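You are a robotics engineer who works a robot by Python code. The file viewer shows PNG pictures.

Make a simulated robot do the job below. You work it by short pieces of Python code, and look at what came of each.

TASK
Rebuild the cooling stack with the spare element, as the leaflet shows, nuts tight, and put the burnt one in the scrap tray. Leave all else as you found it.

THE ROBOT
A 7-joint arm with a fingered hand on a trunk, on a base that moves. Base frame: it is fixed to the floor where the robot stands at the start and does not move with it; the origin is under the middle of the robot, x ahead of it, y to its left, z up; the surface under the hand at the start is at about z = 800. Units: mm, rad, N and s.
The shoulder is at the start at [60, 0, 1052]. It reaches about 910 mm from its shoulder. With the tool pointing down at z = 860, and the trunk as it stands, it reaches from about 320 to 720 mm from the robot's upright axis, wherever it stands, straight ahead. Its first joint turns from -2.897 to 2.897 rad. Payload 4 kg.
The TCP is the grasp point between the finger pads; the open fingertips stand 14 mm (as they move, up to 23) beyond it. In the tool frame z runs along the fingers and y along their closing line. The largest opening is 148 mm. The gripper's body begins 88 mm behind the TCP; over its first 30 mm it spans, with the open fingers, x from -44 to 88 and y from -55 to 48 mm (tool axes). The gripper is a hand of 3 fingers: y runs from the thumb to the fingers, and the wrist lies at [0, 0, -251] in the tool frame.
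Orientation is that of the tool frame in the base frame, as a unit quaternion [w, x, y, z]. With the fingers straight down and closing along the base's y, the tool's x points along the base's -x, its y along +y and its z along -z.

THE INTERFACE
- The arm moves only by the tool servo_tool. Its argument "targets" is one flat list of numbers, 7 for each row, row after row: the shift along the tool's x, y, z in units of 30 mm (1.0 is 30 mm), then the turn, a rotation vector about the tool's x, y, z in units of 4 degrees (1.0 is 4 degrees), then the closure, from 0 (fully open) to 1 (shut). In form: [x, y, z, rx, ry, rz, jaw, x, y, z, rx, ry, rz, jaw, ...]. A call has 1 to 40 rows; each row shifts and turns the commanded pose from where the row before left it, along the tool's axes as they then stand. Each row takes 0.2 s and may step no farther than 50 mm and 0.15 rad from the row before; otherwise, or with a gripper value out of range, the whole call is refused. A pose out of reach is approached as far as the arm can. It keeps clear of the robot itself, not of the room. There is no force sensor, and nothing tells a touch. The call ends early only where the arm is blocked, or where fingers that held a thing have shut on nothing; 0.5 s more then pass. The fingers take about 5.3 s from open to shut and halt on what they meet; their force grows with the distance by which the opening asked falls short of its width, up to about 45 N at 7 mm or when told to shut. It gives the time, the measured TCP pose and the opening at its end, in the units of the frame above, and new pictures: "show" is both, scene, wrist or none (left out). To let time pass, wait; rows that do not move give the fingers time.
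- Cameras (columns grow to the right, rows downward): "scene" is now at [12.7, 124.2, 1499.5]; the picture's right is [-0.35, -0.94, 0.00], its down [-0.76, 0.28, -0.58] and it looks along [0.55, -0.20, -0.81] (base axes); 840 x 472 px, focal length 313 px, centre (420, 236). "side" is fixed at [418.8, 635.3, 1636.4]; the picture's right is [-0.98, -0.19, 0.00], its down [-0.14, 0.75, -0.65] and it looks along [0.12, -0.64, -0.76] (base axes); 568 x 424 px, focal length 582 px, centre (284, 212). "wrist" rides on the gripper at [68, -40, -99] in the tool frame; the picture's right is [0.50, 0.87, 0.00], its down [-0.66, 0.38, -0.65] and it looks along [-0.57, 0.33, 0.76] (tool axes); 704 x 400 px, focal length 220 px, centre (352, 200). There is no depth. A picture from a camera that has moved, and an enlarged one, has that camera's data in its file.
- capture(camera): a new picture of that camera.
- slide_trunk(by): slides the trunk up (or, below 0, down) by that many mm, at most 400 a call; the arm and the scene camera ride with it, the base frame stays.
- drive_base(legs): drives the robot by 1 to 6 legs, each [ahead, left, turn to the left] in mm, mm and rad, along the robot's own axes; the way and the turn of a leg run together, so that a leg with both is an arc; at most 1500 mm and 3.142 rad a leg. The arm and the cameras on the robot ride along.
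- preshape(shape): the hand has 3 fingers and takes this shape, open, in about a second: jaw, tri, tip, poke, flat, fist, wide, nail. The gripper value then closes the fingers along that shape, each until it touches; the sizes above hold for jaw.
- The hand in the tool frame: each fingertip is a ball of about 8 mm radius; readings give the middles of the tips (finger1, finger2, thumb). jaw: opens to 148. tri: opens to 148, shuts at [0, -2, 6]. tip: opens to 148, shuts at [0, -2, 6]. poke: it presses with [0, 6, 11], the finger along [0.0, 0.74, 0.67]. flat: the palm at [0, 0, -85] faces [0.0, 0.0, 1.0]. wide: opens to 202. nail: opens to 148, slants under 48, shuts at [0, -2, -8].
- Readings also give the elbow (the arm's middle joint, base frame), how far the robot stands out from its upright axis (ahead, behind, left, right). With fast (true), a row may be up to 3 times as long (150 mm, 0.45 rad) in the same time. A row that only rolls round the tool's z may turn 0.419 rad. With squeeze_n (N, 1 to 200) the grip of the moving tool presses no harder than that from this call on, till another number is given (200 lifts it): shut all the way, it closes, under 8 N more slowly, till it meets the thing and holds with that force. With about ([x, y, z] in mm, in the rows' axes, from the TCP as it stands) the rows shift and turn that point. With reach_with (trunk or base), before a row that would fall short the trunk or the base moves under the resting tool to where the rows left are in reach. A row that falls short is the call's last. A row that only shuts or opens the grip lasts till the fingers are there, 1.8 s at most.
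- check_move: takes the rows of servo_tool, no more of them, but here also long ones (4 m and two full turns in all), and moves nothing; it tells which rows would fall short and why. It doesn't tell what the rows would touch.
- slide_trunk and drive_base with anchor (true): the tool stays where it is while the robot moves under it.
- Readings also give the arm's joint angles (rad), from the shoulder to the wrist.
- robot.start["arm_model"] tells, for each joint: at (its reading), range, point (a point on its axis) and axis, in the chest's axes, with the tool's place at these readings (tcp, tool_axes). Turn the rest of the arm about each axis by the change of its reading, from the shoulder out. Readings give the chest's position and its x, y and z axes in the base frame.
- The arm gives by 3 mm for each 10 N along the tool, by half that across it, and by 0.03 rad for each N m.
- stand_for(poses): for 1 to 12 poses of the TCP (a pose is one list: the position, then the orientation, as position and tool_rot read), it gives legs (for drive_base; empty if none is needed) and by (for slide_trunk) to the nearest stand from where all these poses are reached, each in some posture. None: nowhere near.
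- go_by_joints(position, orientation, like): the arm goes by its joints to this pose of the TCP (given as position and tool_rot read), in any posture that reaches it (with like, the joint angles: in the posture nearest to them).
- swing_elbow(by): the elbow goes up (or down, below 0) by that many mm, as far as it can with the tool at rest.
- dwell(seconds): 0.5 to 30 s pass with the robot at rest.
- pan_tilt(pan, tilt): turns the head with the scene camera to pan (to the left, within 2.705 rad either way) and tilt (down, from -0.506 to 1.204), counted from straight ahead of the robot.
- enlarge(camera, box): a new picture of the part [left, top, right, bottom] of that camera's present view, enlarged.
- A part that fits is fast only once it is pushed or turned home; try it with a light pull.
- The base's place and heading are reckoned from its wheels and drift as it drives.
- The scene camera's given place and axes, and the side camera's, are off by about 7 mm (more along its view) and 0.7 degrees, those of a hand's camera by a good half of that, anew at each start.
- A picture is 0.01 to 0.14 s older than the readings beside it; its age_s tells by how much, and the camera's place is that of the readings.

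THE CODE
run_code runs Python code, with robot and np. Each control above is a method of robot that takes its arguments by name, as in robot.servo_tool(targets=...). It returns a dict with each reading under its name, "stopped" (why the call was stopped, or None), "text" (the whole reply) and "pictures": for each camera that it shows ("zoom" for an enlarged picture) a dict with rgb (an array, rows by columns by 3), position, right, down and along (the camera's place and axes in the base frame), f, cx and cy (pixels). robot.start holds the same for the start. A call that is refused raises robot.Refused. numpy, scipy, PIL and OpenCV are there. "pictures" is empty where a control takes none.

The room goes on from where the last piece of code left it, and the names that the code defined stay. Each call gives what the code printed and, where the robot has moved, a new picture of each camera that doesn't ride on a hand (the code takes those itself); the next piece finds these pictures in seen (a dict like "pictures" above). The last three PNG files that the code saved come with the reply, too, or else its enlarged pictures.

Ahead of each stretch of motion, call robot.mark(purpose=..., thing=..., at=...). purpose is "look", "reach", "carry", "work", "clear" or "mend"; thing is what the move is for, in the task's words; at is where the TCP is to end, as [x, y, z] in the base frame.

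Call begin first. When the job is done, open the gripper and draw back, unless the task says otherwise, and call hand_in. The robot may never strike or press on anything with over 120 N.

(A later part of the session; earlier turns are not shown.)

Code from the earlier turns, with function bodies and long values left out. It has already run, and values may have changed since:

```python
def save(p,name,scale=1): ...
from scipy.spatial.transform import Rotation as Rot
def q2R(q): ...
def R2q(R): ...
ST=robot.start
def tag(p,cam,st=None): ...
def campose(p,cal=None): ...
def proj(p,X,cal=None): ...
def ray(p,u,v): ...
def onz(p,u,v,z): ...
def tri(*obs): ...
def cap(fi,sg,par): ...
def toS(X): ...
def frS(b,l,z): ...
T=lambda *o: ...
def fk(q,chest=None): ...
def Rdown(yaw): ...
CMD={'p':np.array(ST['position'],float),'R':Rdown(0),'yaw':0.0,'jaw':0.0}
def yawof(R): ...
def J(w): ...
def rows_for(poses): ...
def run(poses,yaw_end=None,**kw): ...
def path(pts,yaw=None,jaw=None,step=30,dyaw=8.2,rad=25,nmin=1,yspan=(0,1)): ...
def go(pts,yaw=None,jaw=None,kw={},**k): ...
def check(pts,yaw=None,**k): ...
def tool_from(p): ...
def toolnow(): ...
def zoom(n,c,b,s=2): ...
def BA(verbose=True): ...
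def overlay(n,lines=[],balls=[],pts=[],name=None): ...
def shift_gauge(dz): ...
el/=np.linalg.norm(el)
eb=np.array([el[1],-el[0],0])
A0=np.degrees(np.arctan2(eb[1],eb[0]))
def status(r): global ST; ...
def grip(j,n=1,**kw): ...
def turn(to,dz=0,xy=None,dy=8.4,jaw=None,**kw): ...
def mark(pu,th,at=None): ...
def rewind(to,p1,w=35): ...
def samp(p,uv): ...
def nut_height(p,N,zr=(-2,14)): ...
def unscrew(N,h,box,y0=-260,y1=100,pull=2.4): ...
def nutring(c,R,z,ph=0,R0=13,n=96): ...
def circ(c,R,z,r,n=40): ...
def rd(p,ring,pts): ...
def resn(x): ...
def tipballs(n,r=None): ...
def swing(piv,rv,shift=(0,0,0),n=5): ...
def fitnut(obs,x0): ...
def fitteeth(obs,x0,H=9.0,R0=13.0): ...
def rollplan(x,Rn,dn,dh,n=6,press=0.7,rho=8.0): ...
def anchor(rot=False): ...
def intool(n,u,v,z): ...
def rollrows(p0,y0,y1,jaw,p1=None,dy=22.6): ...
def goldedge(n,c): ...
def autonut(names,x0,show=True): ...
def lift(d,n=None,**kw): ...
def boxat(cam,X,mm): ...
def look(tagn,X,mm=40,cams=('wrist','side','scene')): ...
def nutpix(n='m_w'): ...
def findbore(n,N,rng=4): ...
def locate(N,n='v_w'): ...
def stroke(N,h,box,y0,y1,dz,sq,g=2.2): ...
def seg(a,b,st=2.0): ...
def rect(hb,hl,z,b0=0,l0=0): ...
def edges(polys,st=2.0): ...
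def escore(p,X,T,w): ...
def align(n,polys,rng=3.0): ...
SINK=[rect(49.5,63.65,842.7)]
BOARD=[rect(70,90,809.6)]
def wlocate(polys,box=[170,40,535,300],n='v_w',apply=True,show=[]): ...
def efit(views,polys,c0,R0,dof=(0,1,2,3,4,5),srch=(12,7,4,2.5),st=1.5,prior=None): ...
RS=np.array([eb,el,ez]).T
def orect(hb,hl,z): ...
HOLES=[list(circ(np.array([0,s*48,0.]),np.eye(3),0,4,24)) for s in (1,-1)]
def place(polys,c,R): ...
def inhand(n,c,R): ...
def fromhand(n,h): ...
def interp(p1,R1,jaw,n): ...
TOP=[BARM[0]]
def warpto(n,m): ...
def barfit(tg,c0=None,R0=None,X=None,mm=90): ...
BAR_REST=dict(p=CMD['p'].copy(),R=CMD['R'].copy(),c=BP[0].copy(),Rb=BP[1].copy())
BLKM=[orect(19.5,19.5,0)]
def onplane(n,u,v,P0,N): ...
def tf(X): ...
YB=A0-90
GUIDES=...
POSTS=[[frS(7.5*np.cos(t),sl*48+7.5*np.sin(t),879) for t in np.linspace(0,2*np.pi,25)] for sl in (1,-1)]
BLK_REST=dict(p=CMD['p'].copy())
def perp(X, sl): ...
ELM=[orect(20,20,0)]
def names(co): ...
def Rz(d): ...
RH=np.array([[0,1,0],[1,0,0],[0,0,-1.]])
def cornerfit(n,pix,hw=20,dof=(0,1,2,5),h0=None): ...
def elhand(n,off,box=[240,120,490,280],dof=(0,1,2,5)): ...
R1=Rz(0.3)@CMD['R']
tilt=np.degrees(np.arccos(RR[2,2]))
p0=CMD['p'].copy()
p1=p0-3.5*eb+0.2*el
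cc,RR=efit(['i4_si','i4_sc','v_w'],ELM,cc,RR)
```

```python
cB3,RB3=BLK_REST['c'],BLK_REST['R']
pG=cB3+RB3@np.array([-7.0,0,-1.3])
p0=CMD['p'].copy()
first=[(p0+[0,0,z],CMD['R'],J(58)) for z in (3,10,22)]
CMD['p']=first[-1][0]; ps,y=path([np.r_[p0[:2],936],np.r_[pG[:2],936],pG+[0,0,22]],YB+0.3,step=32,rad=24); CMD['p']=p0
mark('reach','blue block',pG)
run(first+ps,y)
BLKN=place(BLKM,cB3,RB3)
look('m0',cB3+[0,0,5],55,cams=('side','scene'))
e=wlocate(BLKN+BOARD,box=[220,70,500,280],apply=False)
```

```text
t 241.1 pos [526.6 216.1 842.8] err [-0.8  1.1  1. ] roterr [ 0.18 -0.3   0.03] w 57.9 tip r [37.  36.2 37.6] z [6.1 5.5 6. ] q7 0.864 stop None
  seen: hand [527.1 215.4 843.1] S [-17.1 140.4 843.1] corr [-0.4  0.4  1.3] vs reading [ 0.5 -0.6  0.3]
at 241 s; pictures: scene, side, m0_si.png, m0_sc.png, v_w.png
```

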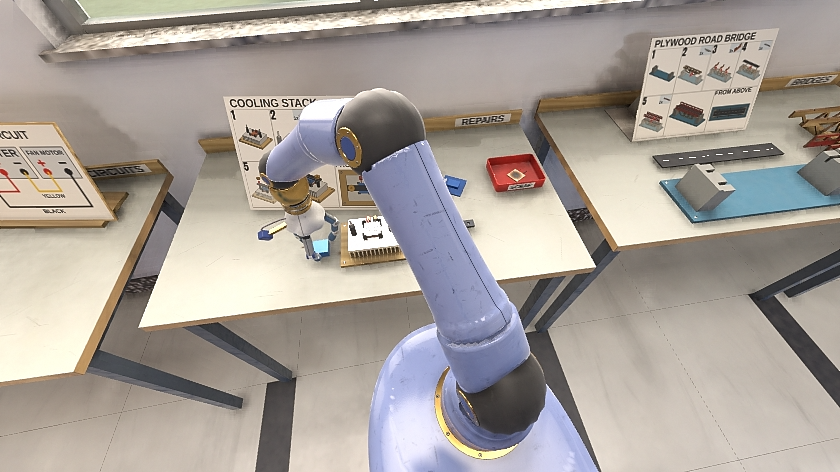

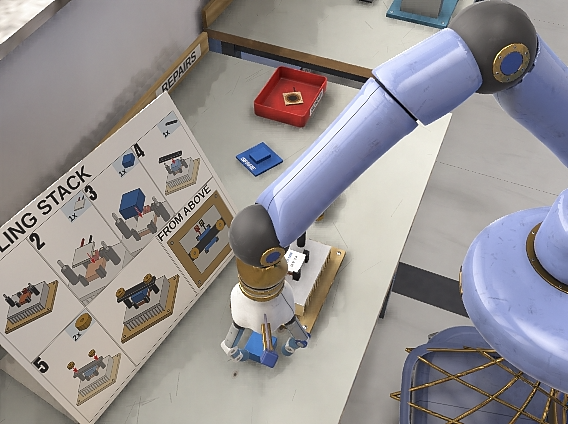

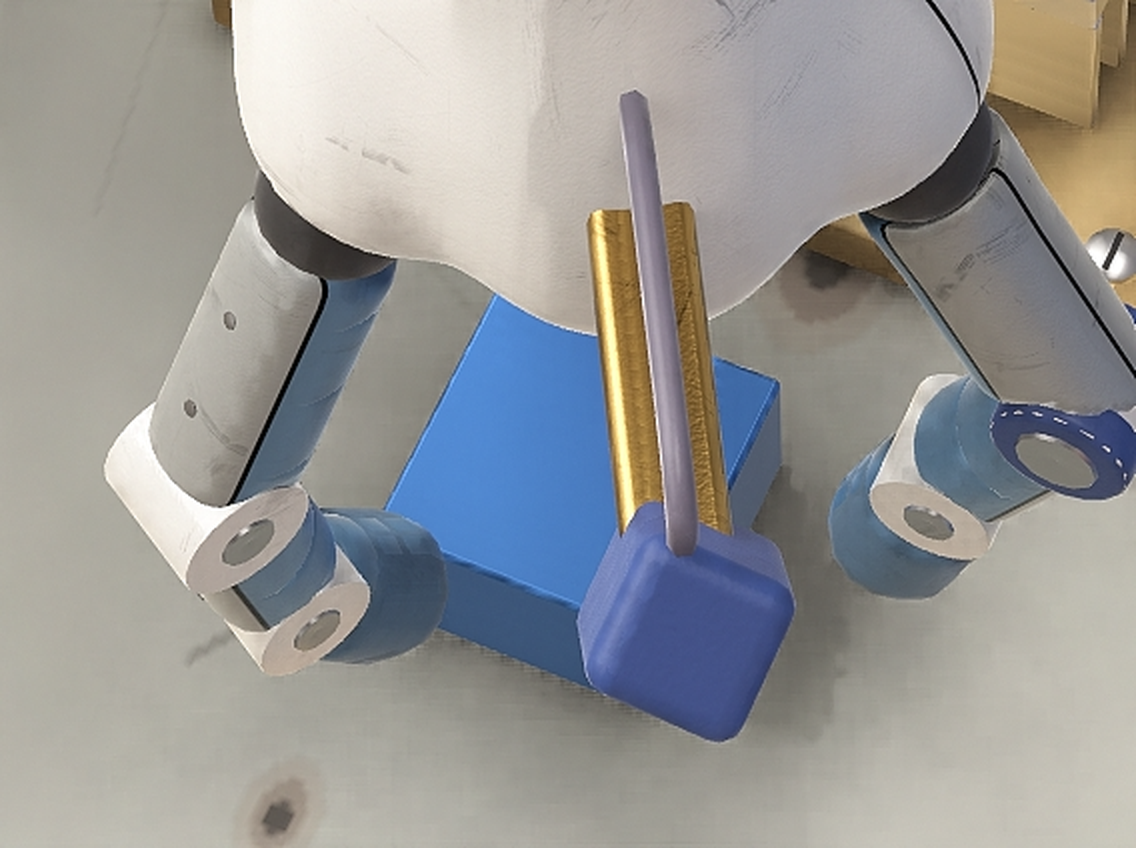

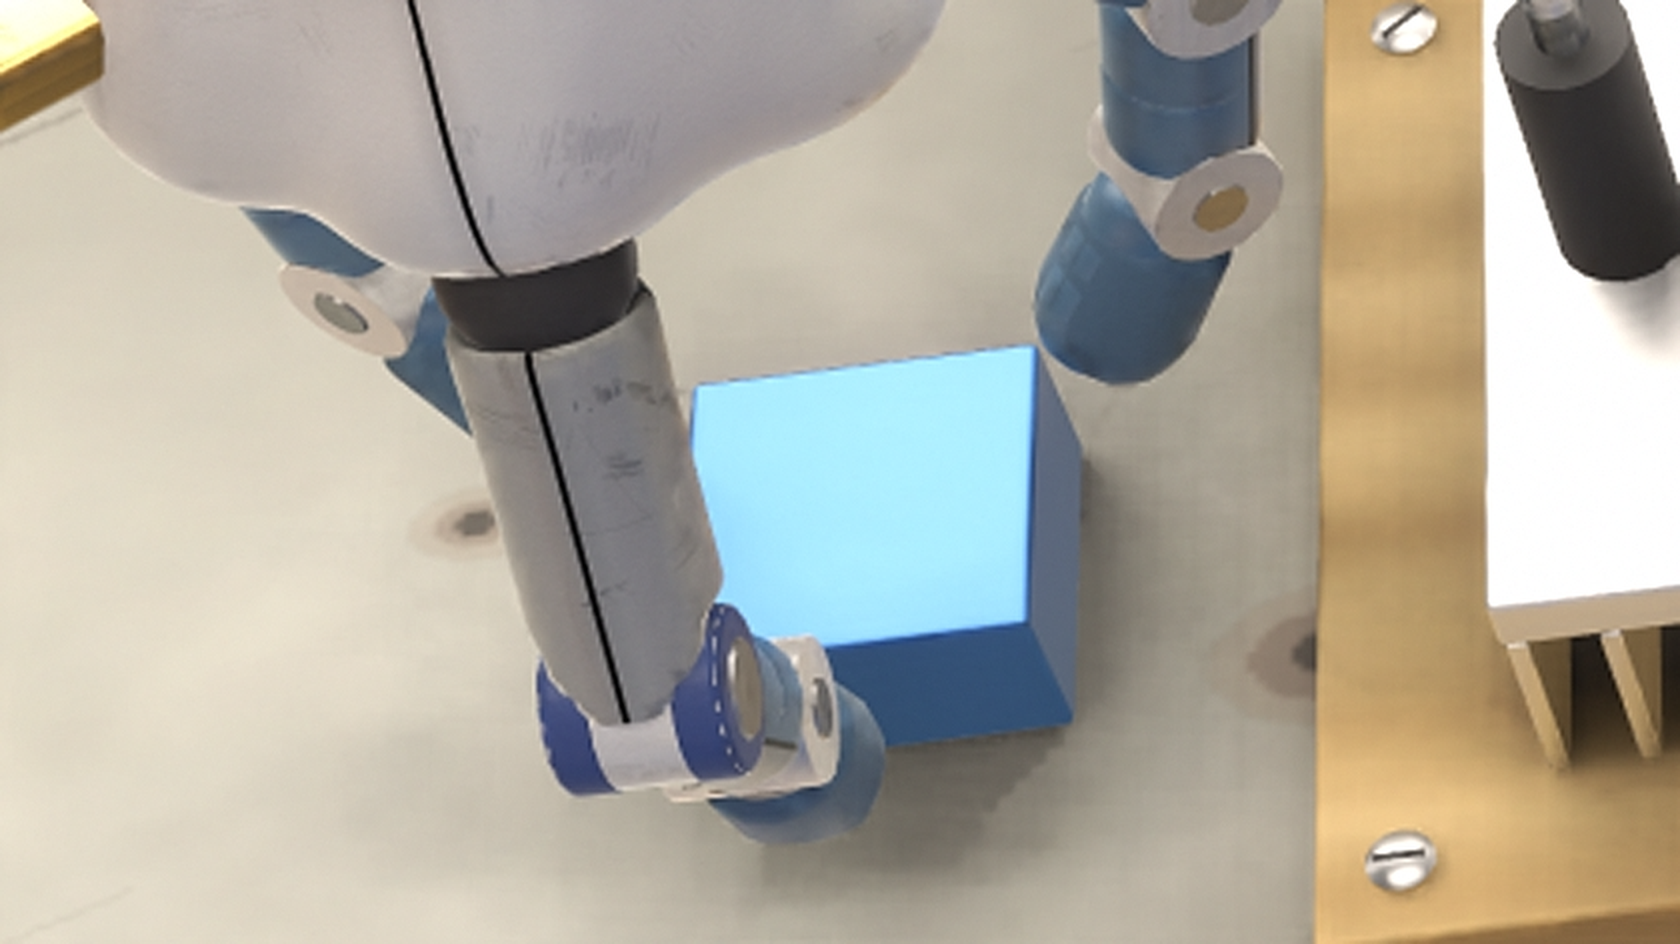

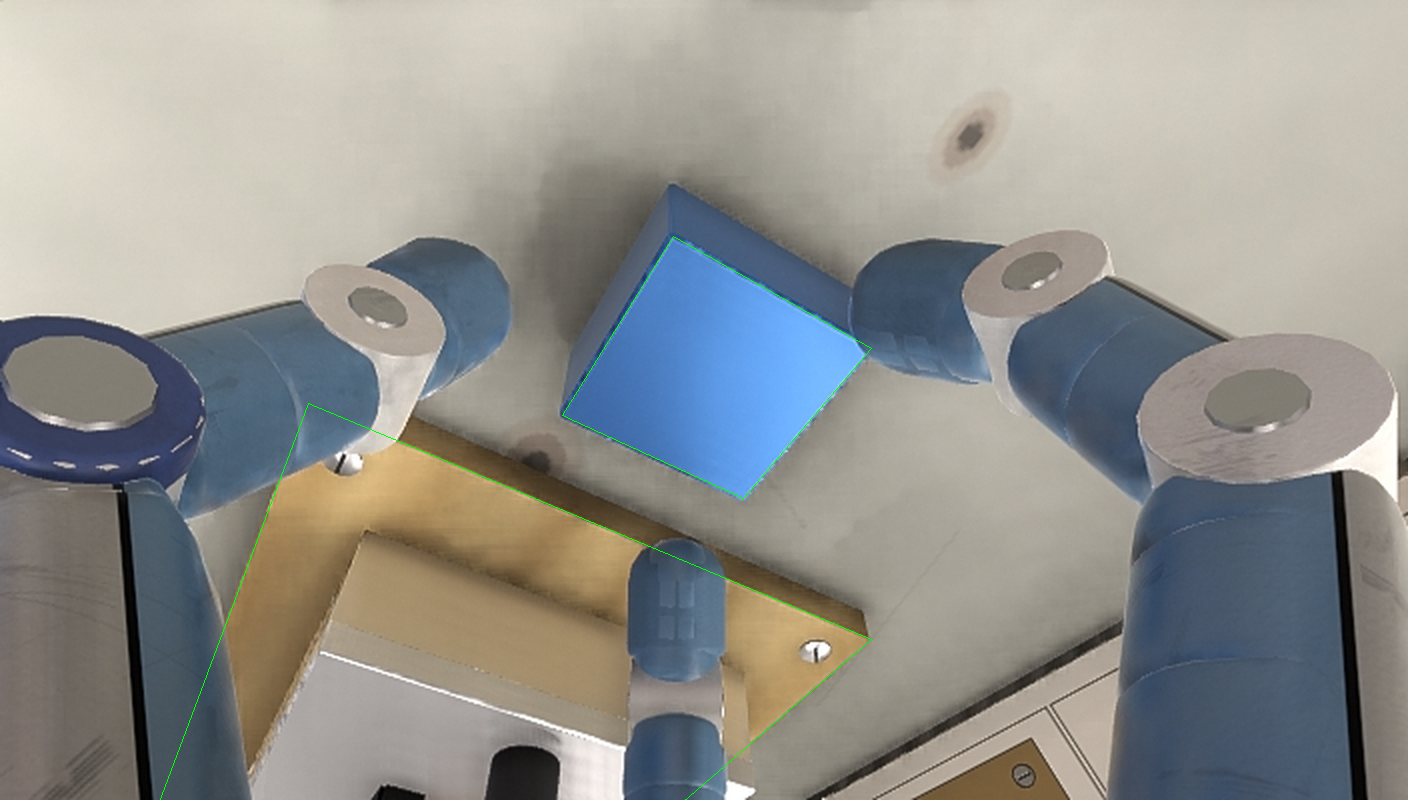

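```python
CMD['p']=CMD['p']+e*[1,1,0.6]
go([pG],step=10)
grip(J(20),1,squeeze_n=8); print(ST['fingertips'])
def objhand(n,M,h0,box=[240,120,490,280],dof=(0,1,2,5),Rh=RH):
    q=zoom(n,'wrist',box); X_,T_=edges(M); best=None
    for oy in np.arange(-5,7,0.5):
        for ox in (-1,0,1):
            c_,R_=fromhand(n,(np.array(h0)+[ox,oy,0],Rh)); sc=escore(q,(c_+X_@R_.T)[None],(T_@R_.T)[None],3)[0]
            if best is None or sc>best[0]: best=(sc,c_,R_)
    c_,R_=efit([n],M,best[1],best[2],dof=dof,srch=(6,4,2.5)); h=inhand(n,c_,R_)
    print('  in hand',h[0].round(1),'rot(b,l,z)',np.degrees(Rot.from_matrix(Rh.T@h[1]).as_rotvec()).round(1)); overlay(n,lines=place(M,c_,R_)); return h
hB=objhand('m1_w',BLKM,[0,6,-1.3])
mark('carry','blue block',frS(-hB[0][1],0,878.3))
p1=CMD['p'].copy(); run([(p1+[0,0,z],CMD['R'],CMD['jaw']) for z in (1.5,5,11)])
hB2=objhand('m2_w',BLKM,[0,6,-1.3])
if np.linalg.norm(hB2[0]-hB[0])<2.5:
    b_=-hB2[0][1]+0.6
    go([np.r_[p1[:2],942],frS(b_,0,942),frS(b_,0,890)],YB+0.3,step=28,rad=24)
    look('m3',frS(0,0,880),60,cams=('side','scene'))
    e=wlocate(SINK+BOARD+POSTS,box=[220,70,500,260],apply=False)
    cc,RR=efit(['m3_si','m3_sc','v_w'],BLKM,*fromhand('v_w',hB2)); print('bottom',toS(cc+RR@[0,0,-22]))
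```

```text
t 242.0 pos [527.7 215.4 818.8] err [ 0.2  0.4 -1. ] roterr [ 0.07 -0.33 -0.01] w 57.9 tip r [37.  36.2 37.6] z [6.1 5.5 6. ] q7 0.89 stop None
t 243.2 pos [527.7 215.3 818.7] err [ 0.2  0.3 -1.1] roterr [ 0.09 -0.36 -0.02] w 39.6 tip r [27.3 28.9 22.9] z [6.  4.4 3.9] q7 0.89 stop None
[[25.0, 10.9, 6.0], [-26.2, 12.3, 4.4], [0.4, -22.9, 3.9]]
  fit S [-13.2 140.2 821.1] base [530.8 214.4 821.1] rot(b,l,z) [ 0.2 -0.3  0.5] inl 93 / 107
  in hand [-0.2  3.2 -2.3] rot(b,l,z) [0.  0.  0.2]
t 244.3 pos [527.4 214.5 830.9] err [-0.  -0.5  0.1] roterr [ 0.08 -0.33 -0.01] w 39.6 tip r [27.3 28.9 22.9] z [6.  4.4 3.9] q7 0.883 stop None
  fit S [-13.3 139.4 833.3] base [530.6 213.6 833.3] rot(b,l,z) [ 0.1 -0.3  0.6] inl 86 / 105
  in hand [-0.2  3.3 -2.3] rot(b,l,z) [0.  0.  0.3]
t 247.5 pos [509.4  75.4 890. ] err [-0.9  0.1 -0. ] roterr [-0.22 -0.19  0.09] w 39.6 tip r [28.2 28.7 22.9] z [6.3 5.  3.9] q7 0.579 stop None
  seen: hand [509.9  74.2 889.4] S [ -2.9  -1.2 889.4] corr [-0.5 -1.1 -0.6] vs reading [ 0.5 -1.2 -0.6]
  fit S [  1.3  -1.2 892. ] base [513.9  73.3 892. ] rot(b,l,z) [-0.9  0.3  0.1] inl 202 / 263
bottom [  1.1  -1.6 870. ]
at 247 s; pictures: scene, side, m3_si.png, m3_sc.png, v_w.png
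```

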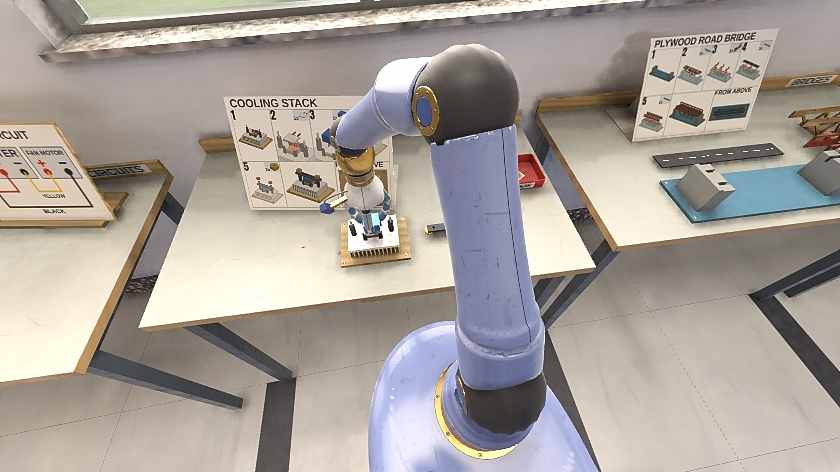

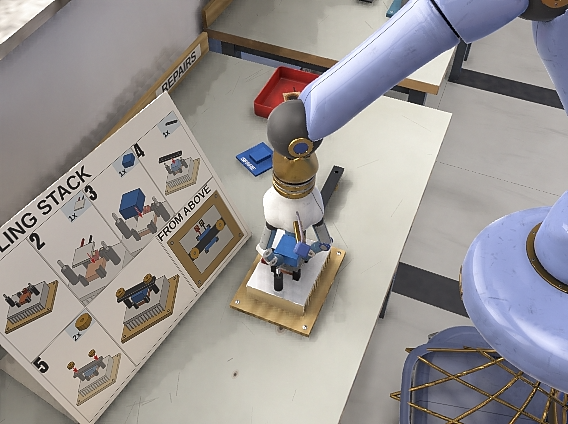

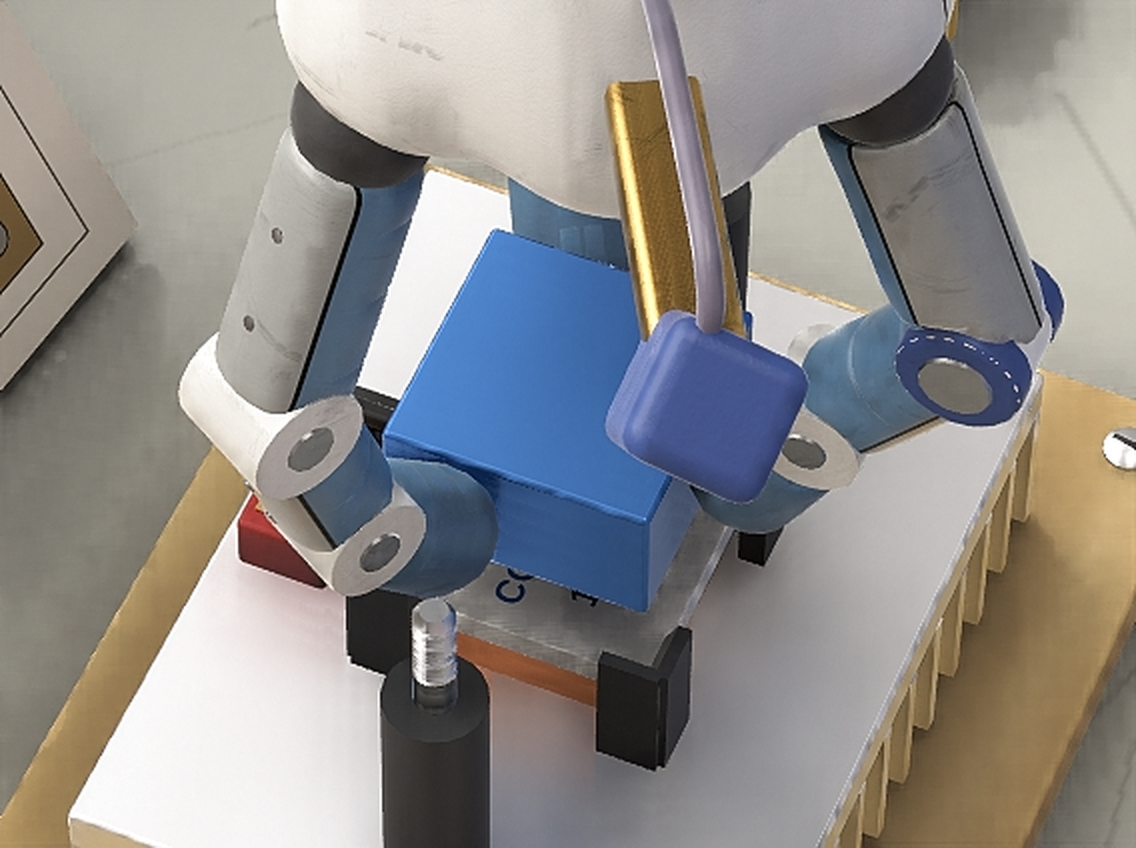

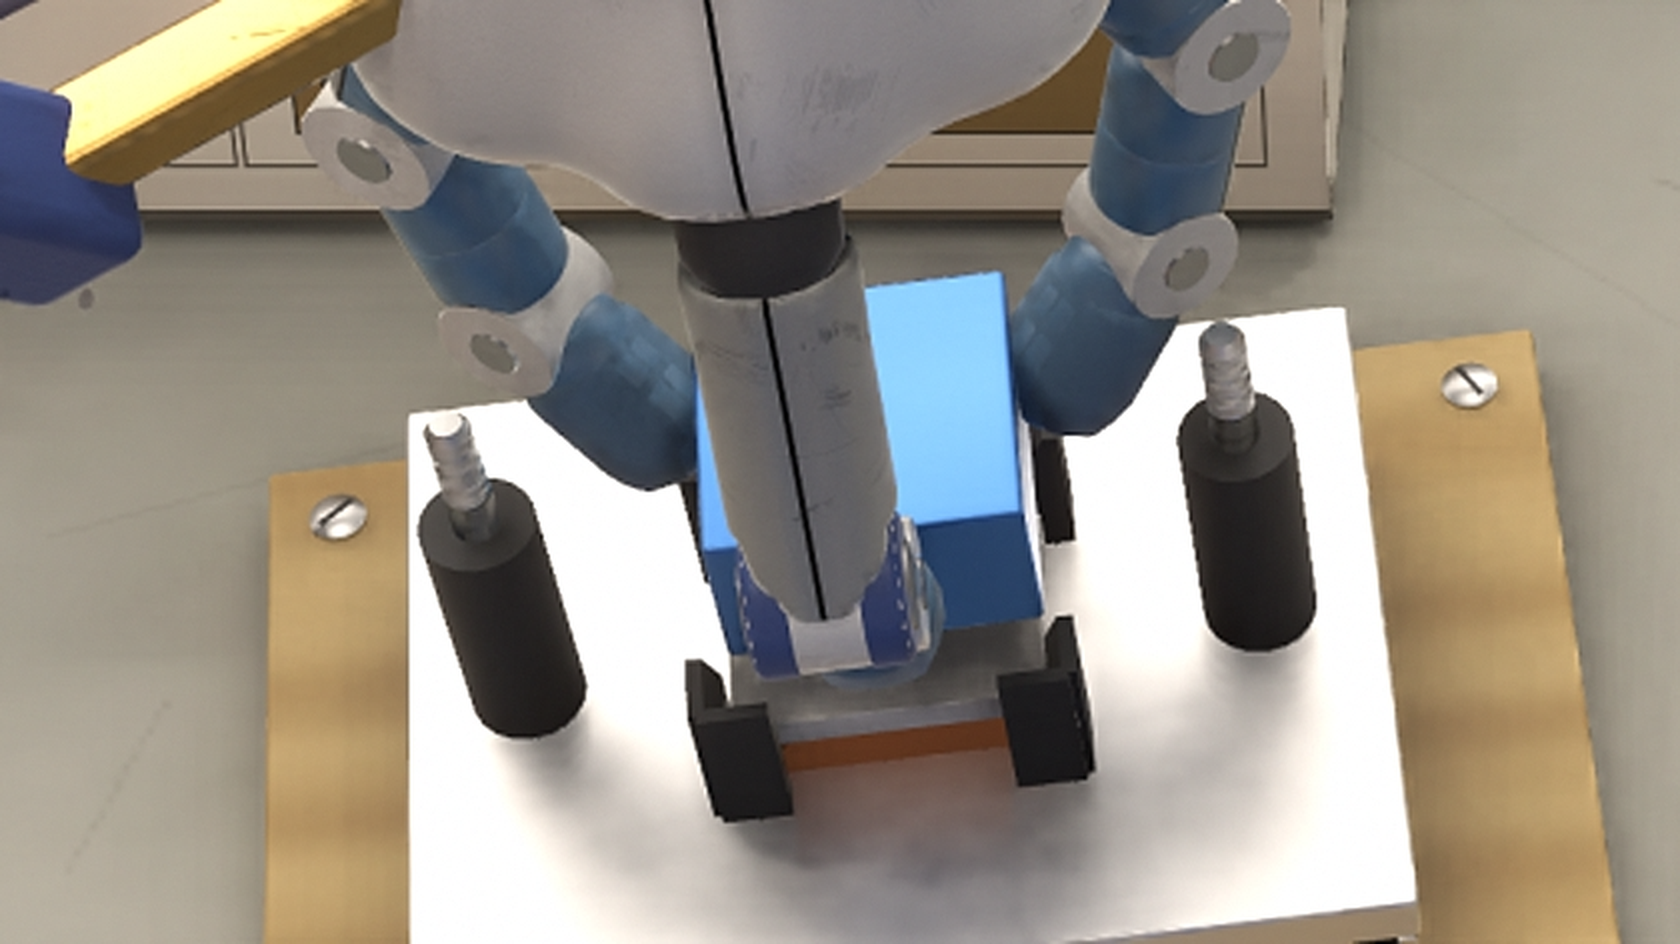

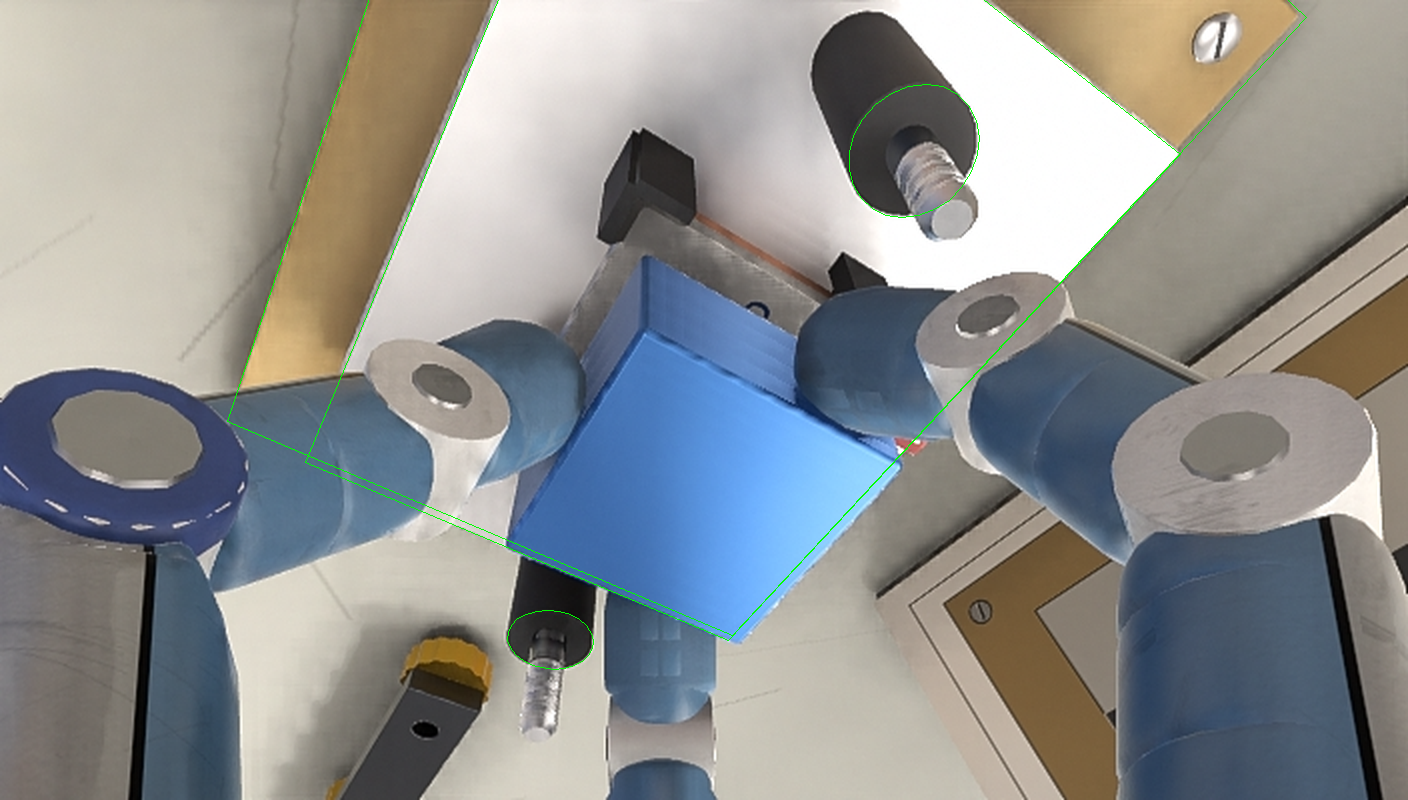

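```python
p0=CMD['p'].copy(); sh=-1.2*eb+1.1*el
run([(p0+sh*t-[0,0,dz],CMD['R'],CMD['jaw']) for t,dz in ((0.7,1.5),(1,4),(1,7),(1,10),(1,12),(1,12.7))])
look('m4',frS(0,0,875),60,cams=('side','scene'))
e=wlocate(SINK+BOARD+POSTS,box=[220,70,500,260],apply=False)
cc,RR=efit(['m4_si','m4_sc','v_w'],BLKM,cc+CMD['p']-p0,RR)
if abs(cc[2]-879.6)<1.0:
    mark('clear','blue block',CMD['p']+[0,0,55]); grip(J(54),1)
    look('m5',frS(0,0,875),60,cams=('side','scene'))
    e=wlocate(SINK+BOARD+POSTS,box=[220,70,500,260],apply=False)
    cc,RR=efit(['m5_si','m5_sc','v_w'],BLKM,cc,RR)
```

```text
t 248.9 pos [510.5  76.8 877.3] err [1.  0.1 0. ] roterr [-0.17 -0.44  0.02] w 39.6 tip r [28.2 28.7 22.9] z [6.3 5.  3.9] q7 0.592 stop None
  seen: hand [509.2  75.9 876.8] S [ -4.    0.3 876.8] corr [-0.3 -0.7 -0.5] vs reading [-1.3 -0.8 -0.5]
  fit S [  0.2   0.4 879.5] base [513.2  75.1 879.5] rot(b,l,z) [-0.6  0.6  0.4] inl 180 / 257
t 250.4 pos [510.4  76.9 876.9] err [ 1.   0.2 -0.4] roterr [-0.18 -0.42  0.03] w 53.6 tip r [34.8 34.8 35. ] z [5.6 5.6 5.9] q7 0.592 stop None
  seen: hand [509.1  76.  876.4] S [ -4.    0.4 876.4] corr [-0.3 -0.7 -0.9] vs reading [-1.3 -0.8 -0.5]
  fit S [ -0.1   0.3 879.6] base [512.9  75.  879.6] rot(b,l,z) [-0.2  0.5  0.6] inl 204 / 254
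at 250 s; pictures: scene, side, m5_si.png, m5_sc.png, v_w.png
```

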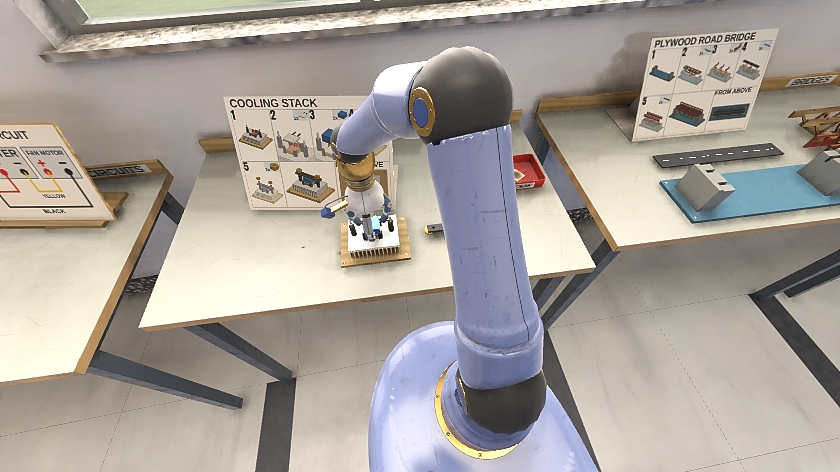

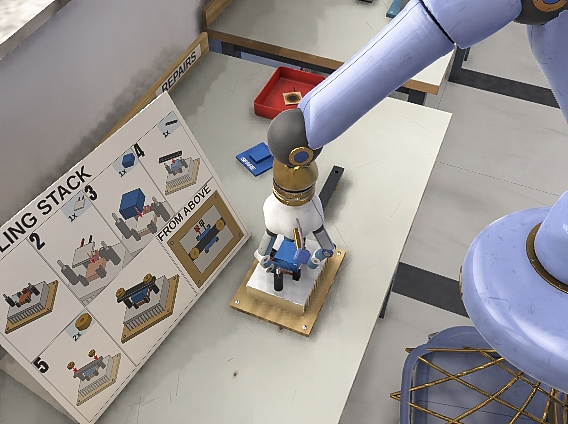

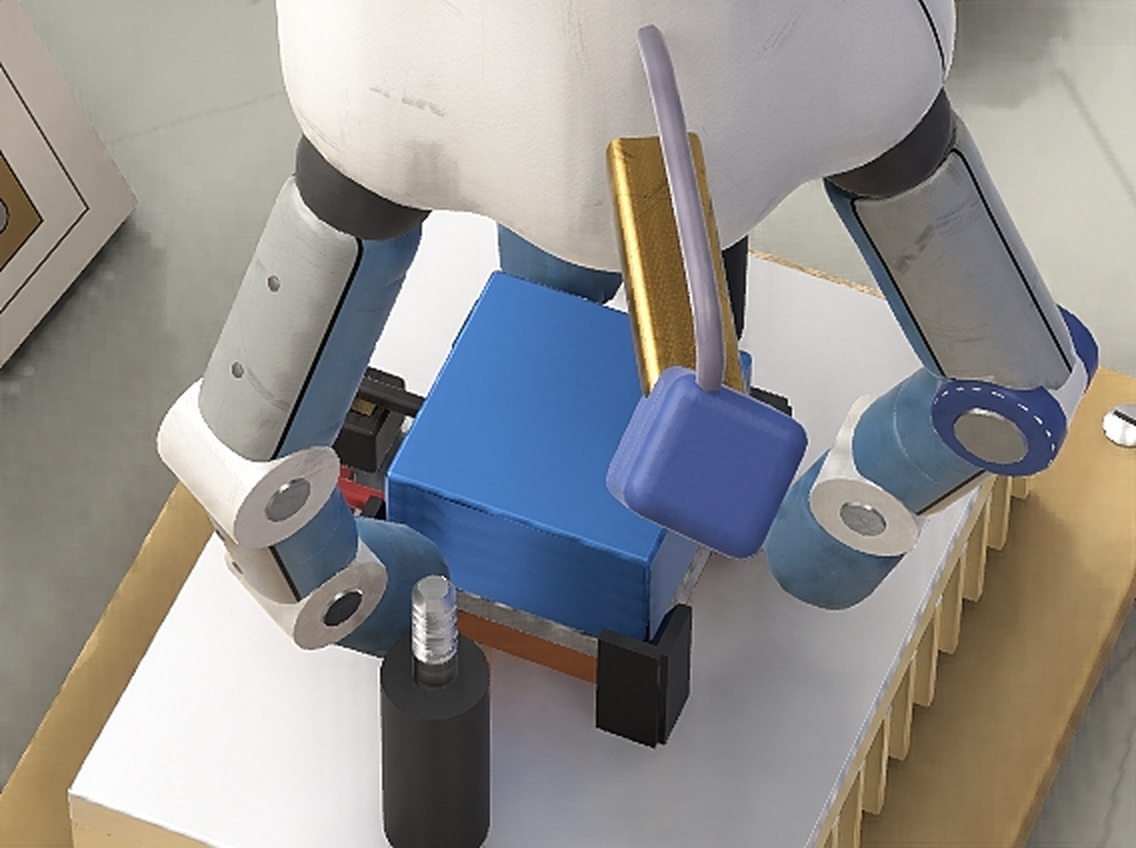

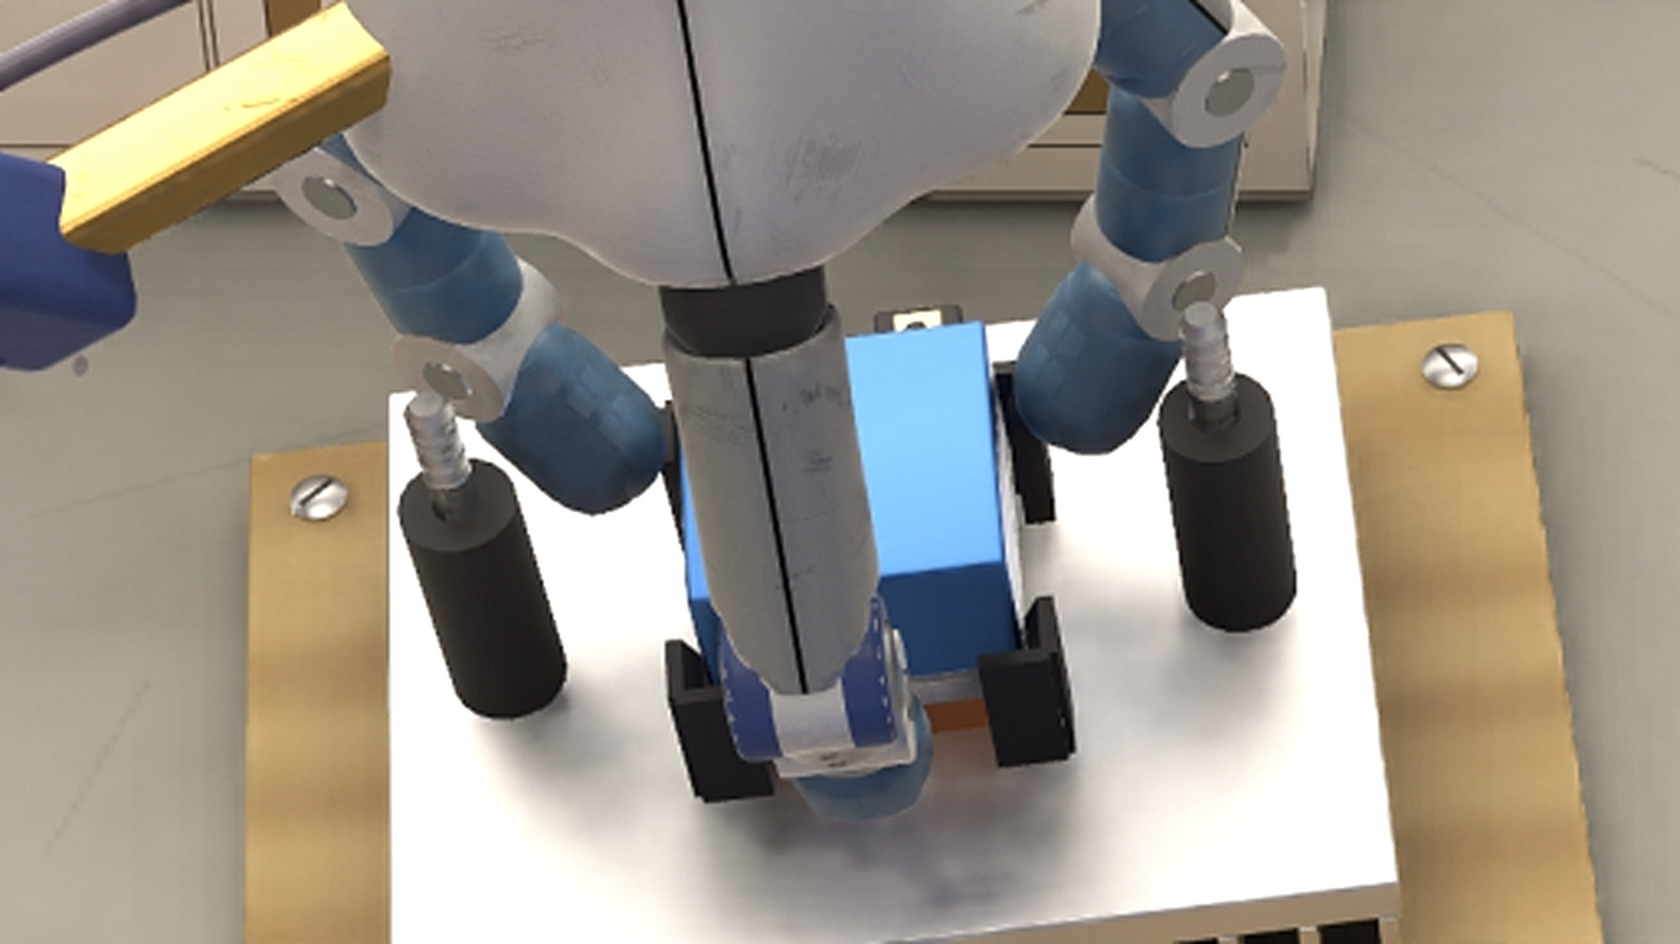

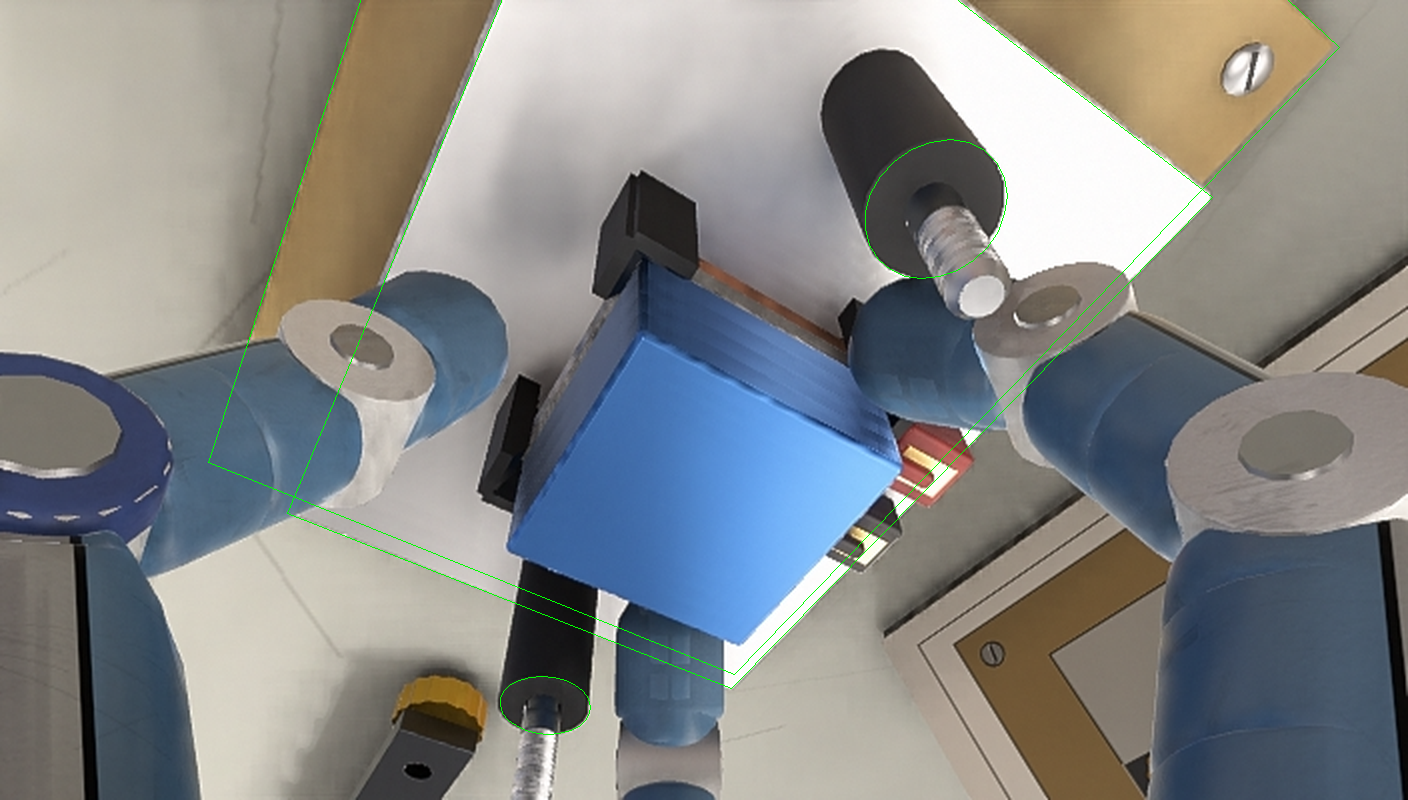

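```python
cR,RR_=BAR_REST['c'],RS@Rz(0.5)
pG=cR+RR_@np.array([0,-49.3,1.9]); YE2=A0+0.5
mark('reach','clamp bar',pG)
p0=CMD['p'].copy()
go([np.r_[p0[:2],936],frS(2,-130,936),np.r_[pG[:2],885],pG+[0,0,20]],YE2,J(46),step=32,rad=30,yspan=(0.2,0.9)) if False else None
ps,y=path([np.r_[p0[:2],936],frS(2,-130,936),np.r_[pG[:2],885],pG+[0,0,20]],YE2,J(46),step=32,rad=30,yspan=(0.22,0.92))
ps=[(p_,R_,J(54) if i<5 else j_) for i,(p_,R_,j_) in enumerate(ps)]
print([toS(p_[0])[2] for p_ in ps[:6]])
run(ps,y)
BARN=place(TOP+HOLES,cR,RR_)
look('n0',cR,90,cams=('side','scene'))
e=wlocate(BARN,box=[250,90,500,250],apply=False)
```

```text
[np.float64(888.5), np.float64(904.0), np.float64(922.7), np.float64(935.1), np.float64(936.0), np.float64(936.0)]
t 254.0 pos [ 465.2 -179.3  841.9] err [ 0.6 -1.4 -1.6] roterr [ 0.17 -0.29  0.02] w 44.9 tip r [31.2 30.5 30.7] z [6.3 6.2 5.7] q7 -1.396 stop None
  seen: hand [ 463.7 -178.4  843.1] S [   7.5 -257.8  843.1] corr [-0.9 -0.4 -0.3] vs reading [-1.5  1.   1.2]
at 254 s; pictures: scene, side, n0_si.png, n0_sc.png, v_w.png
```

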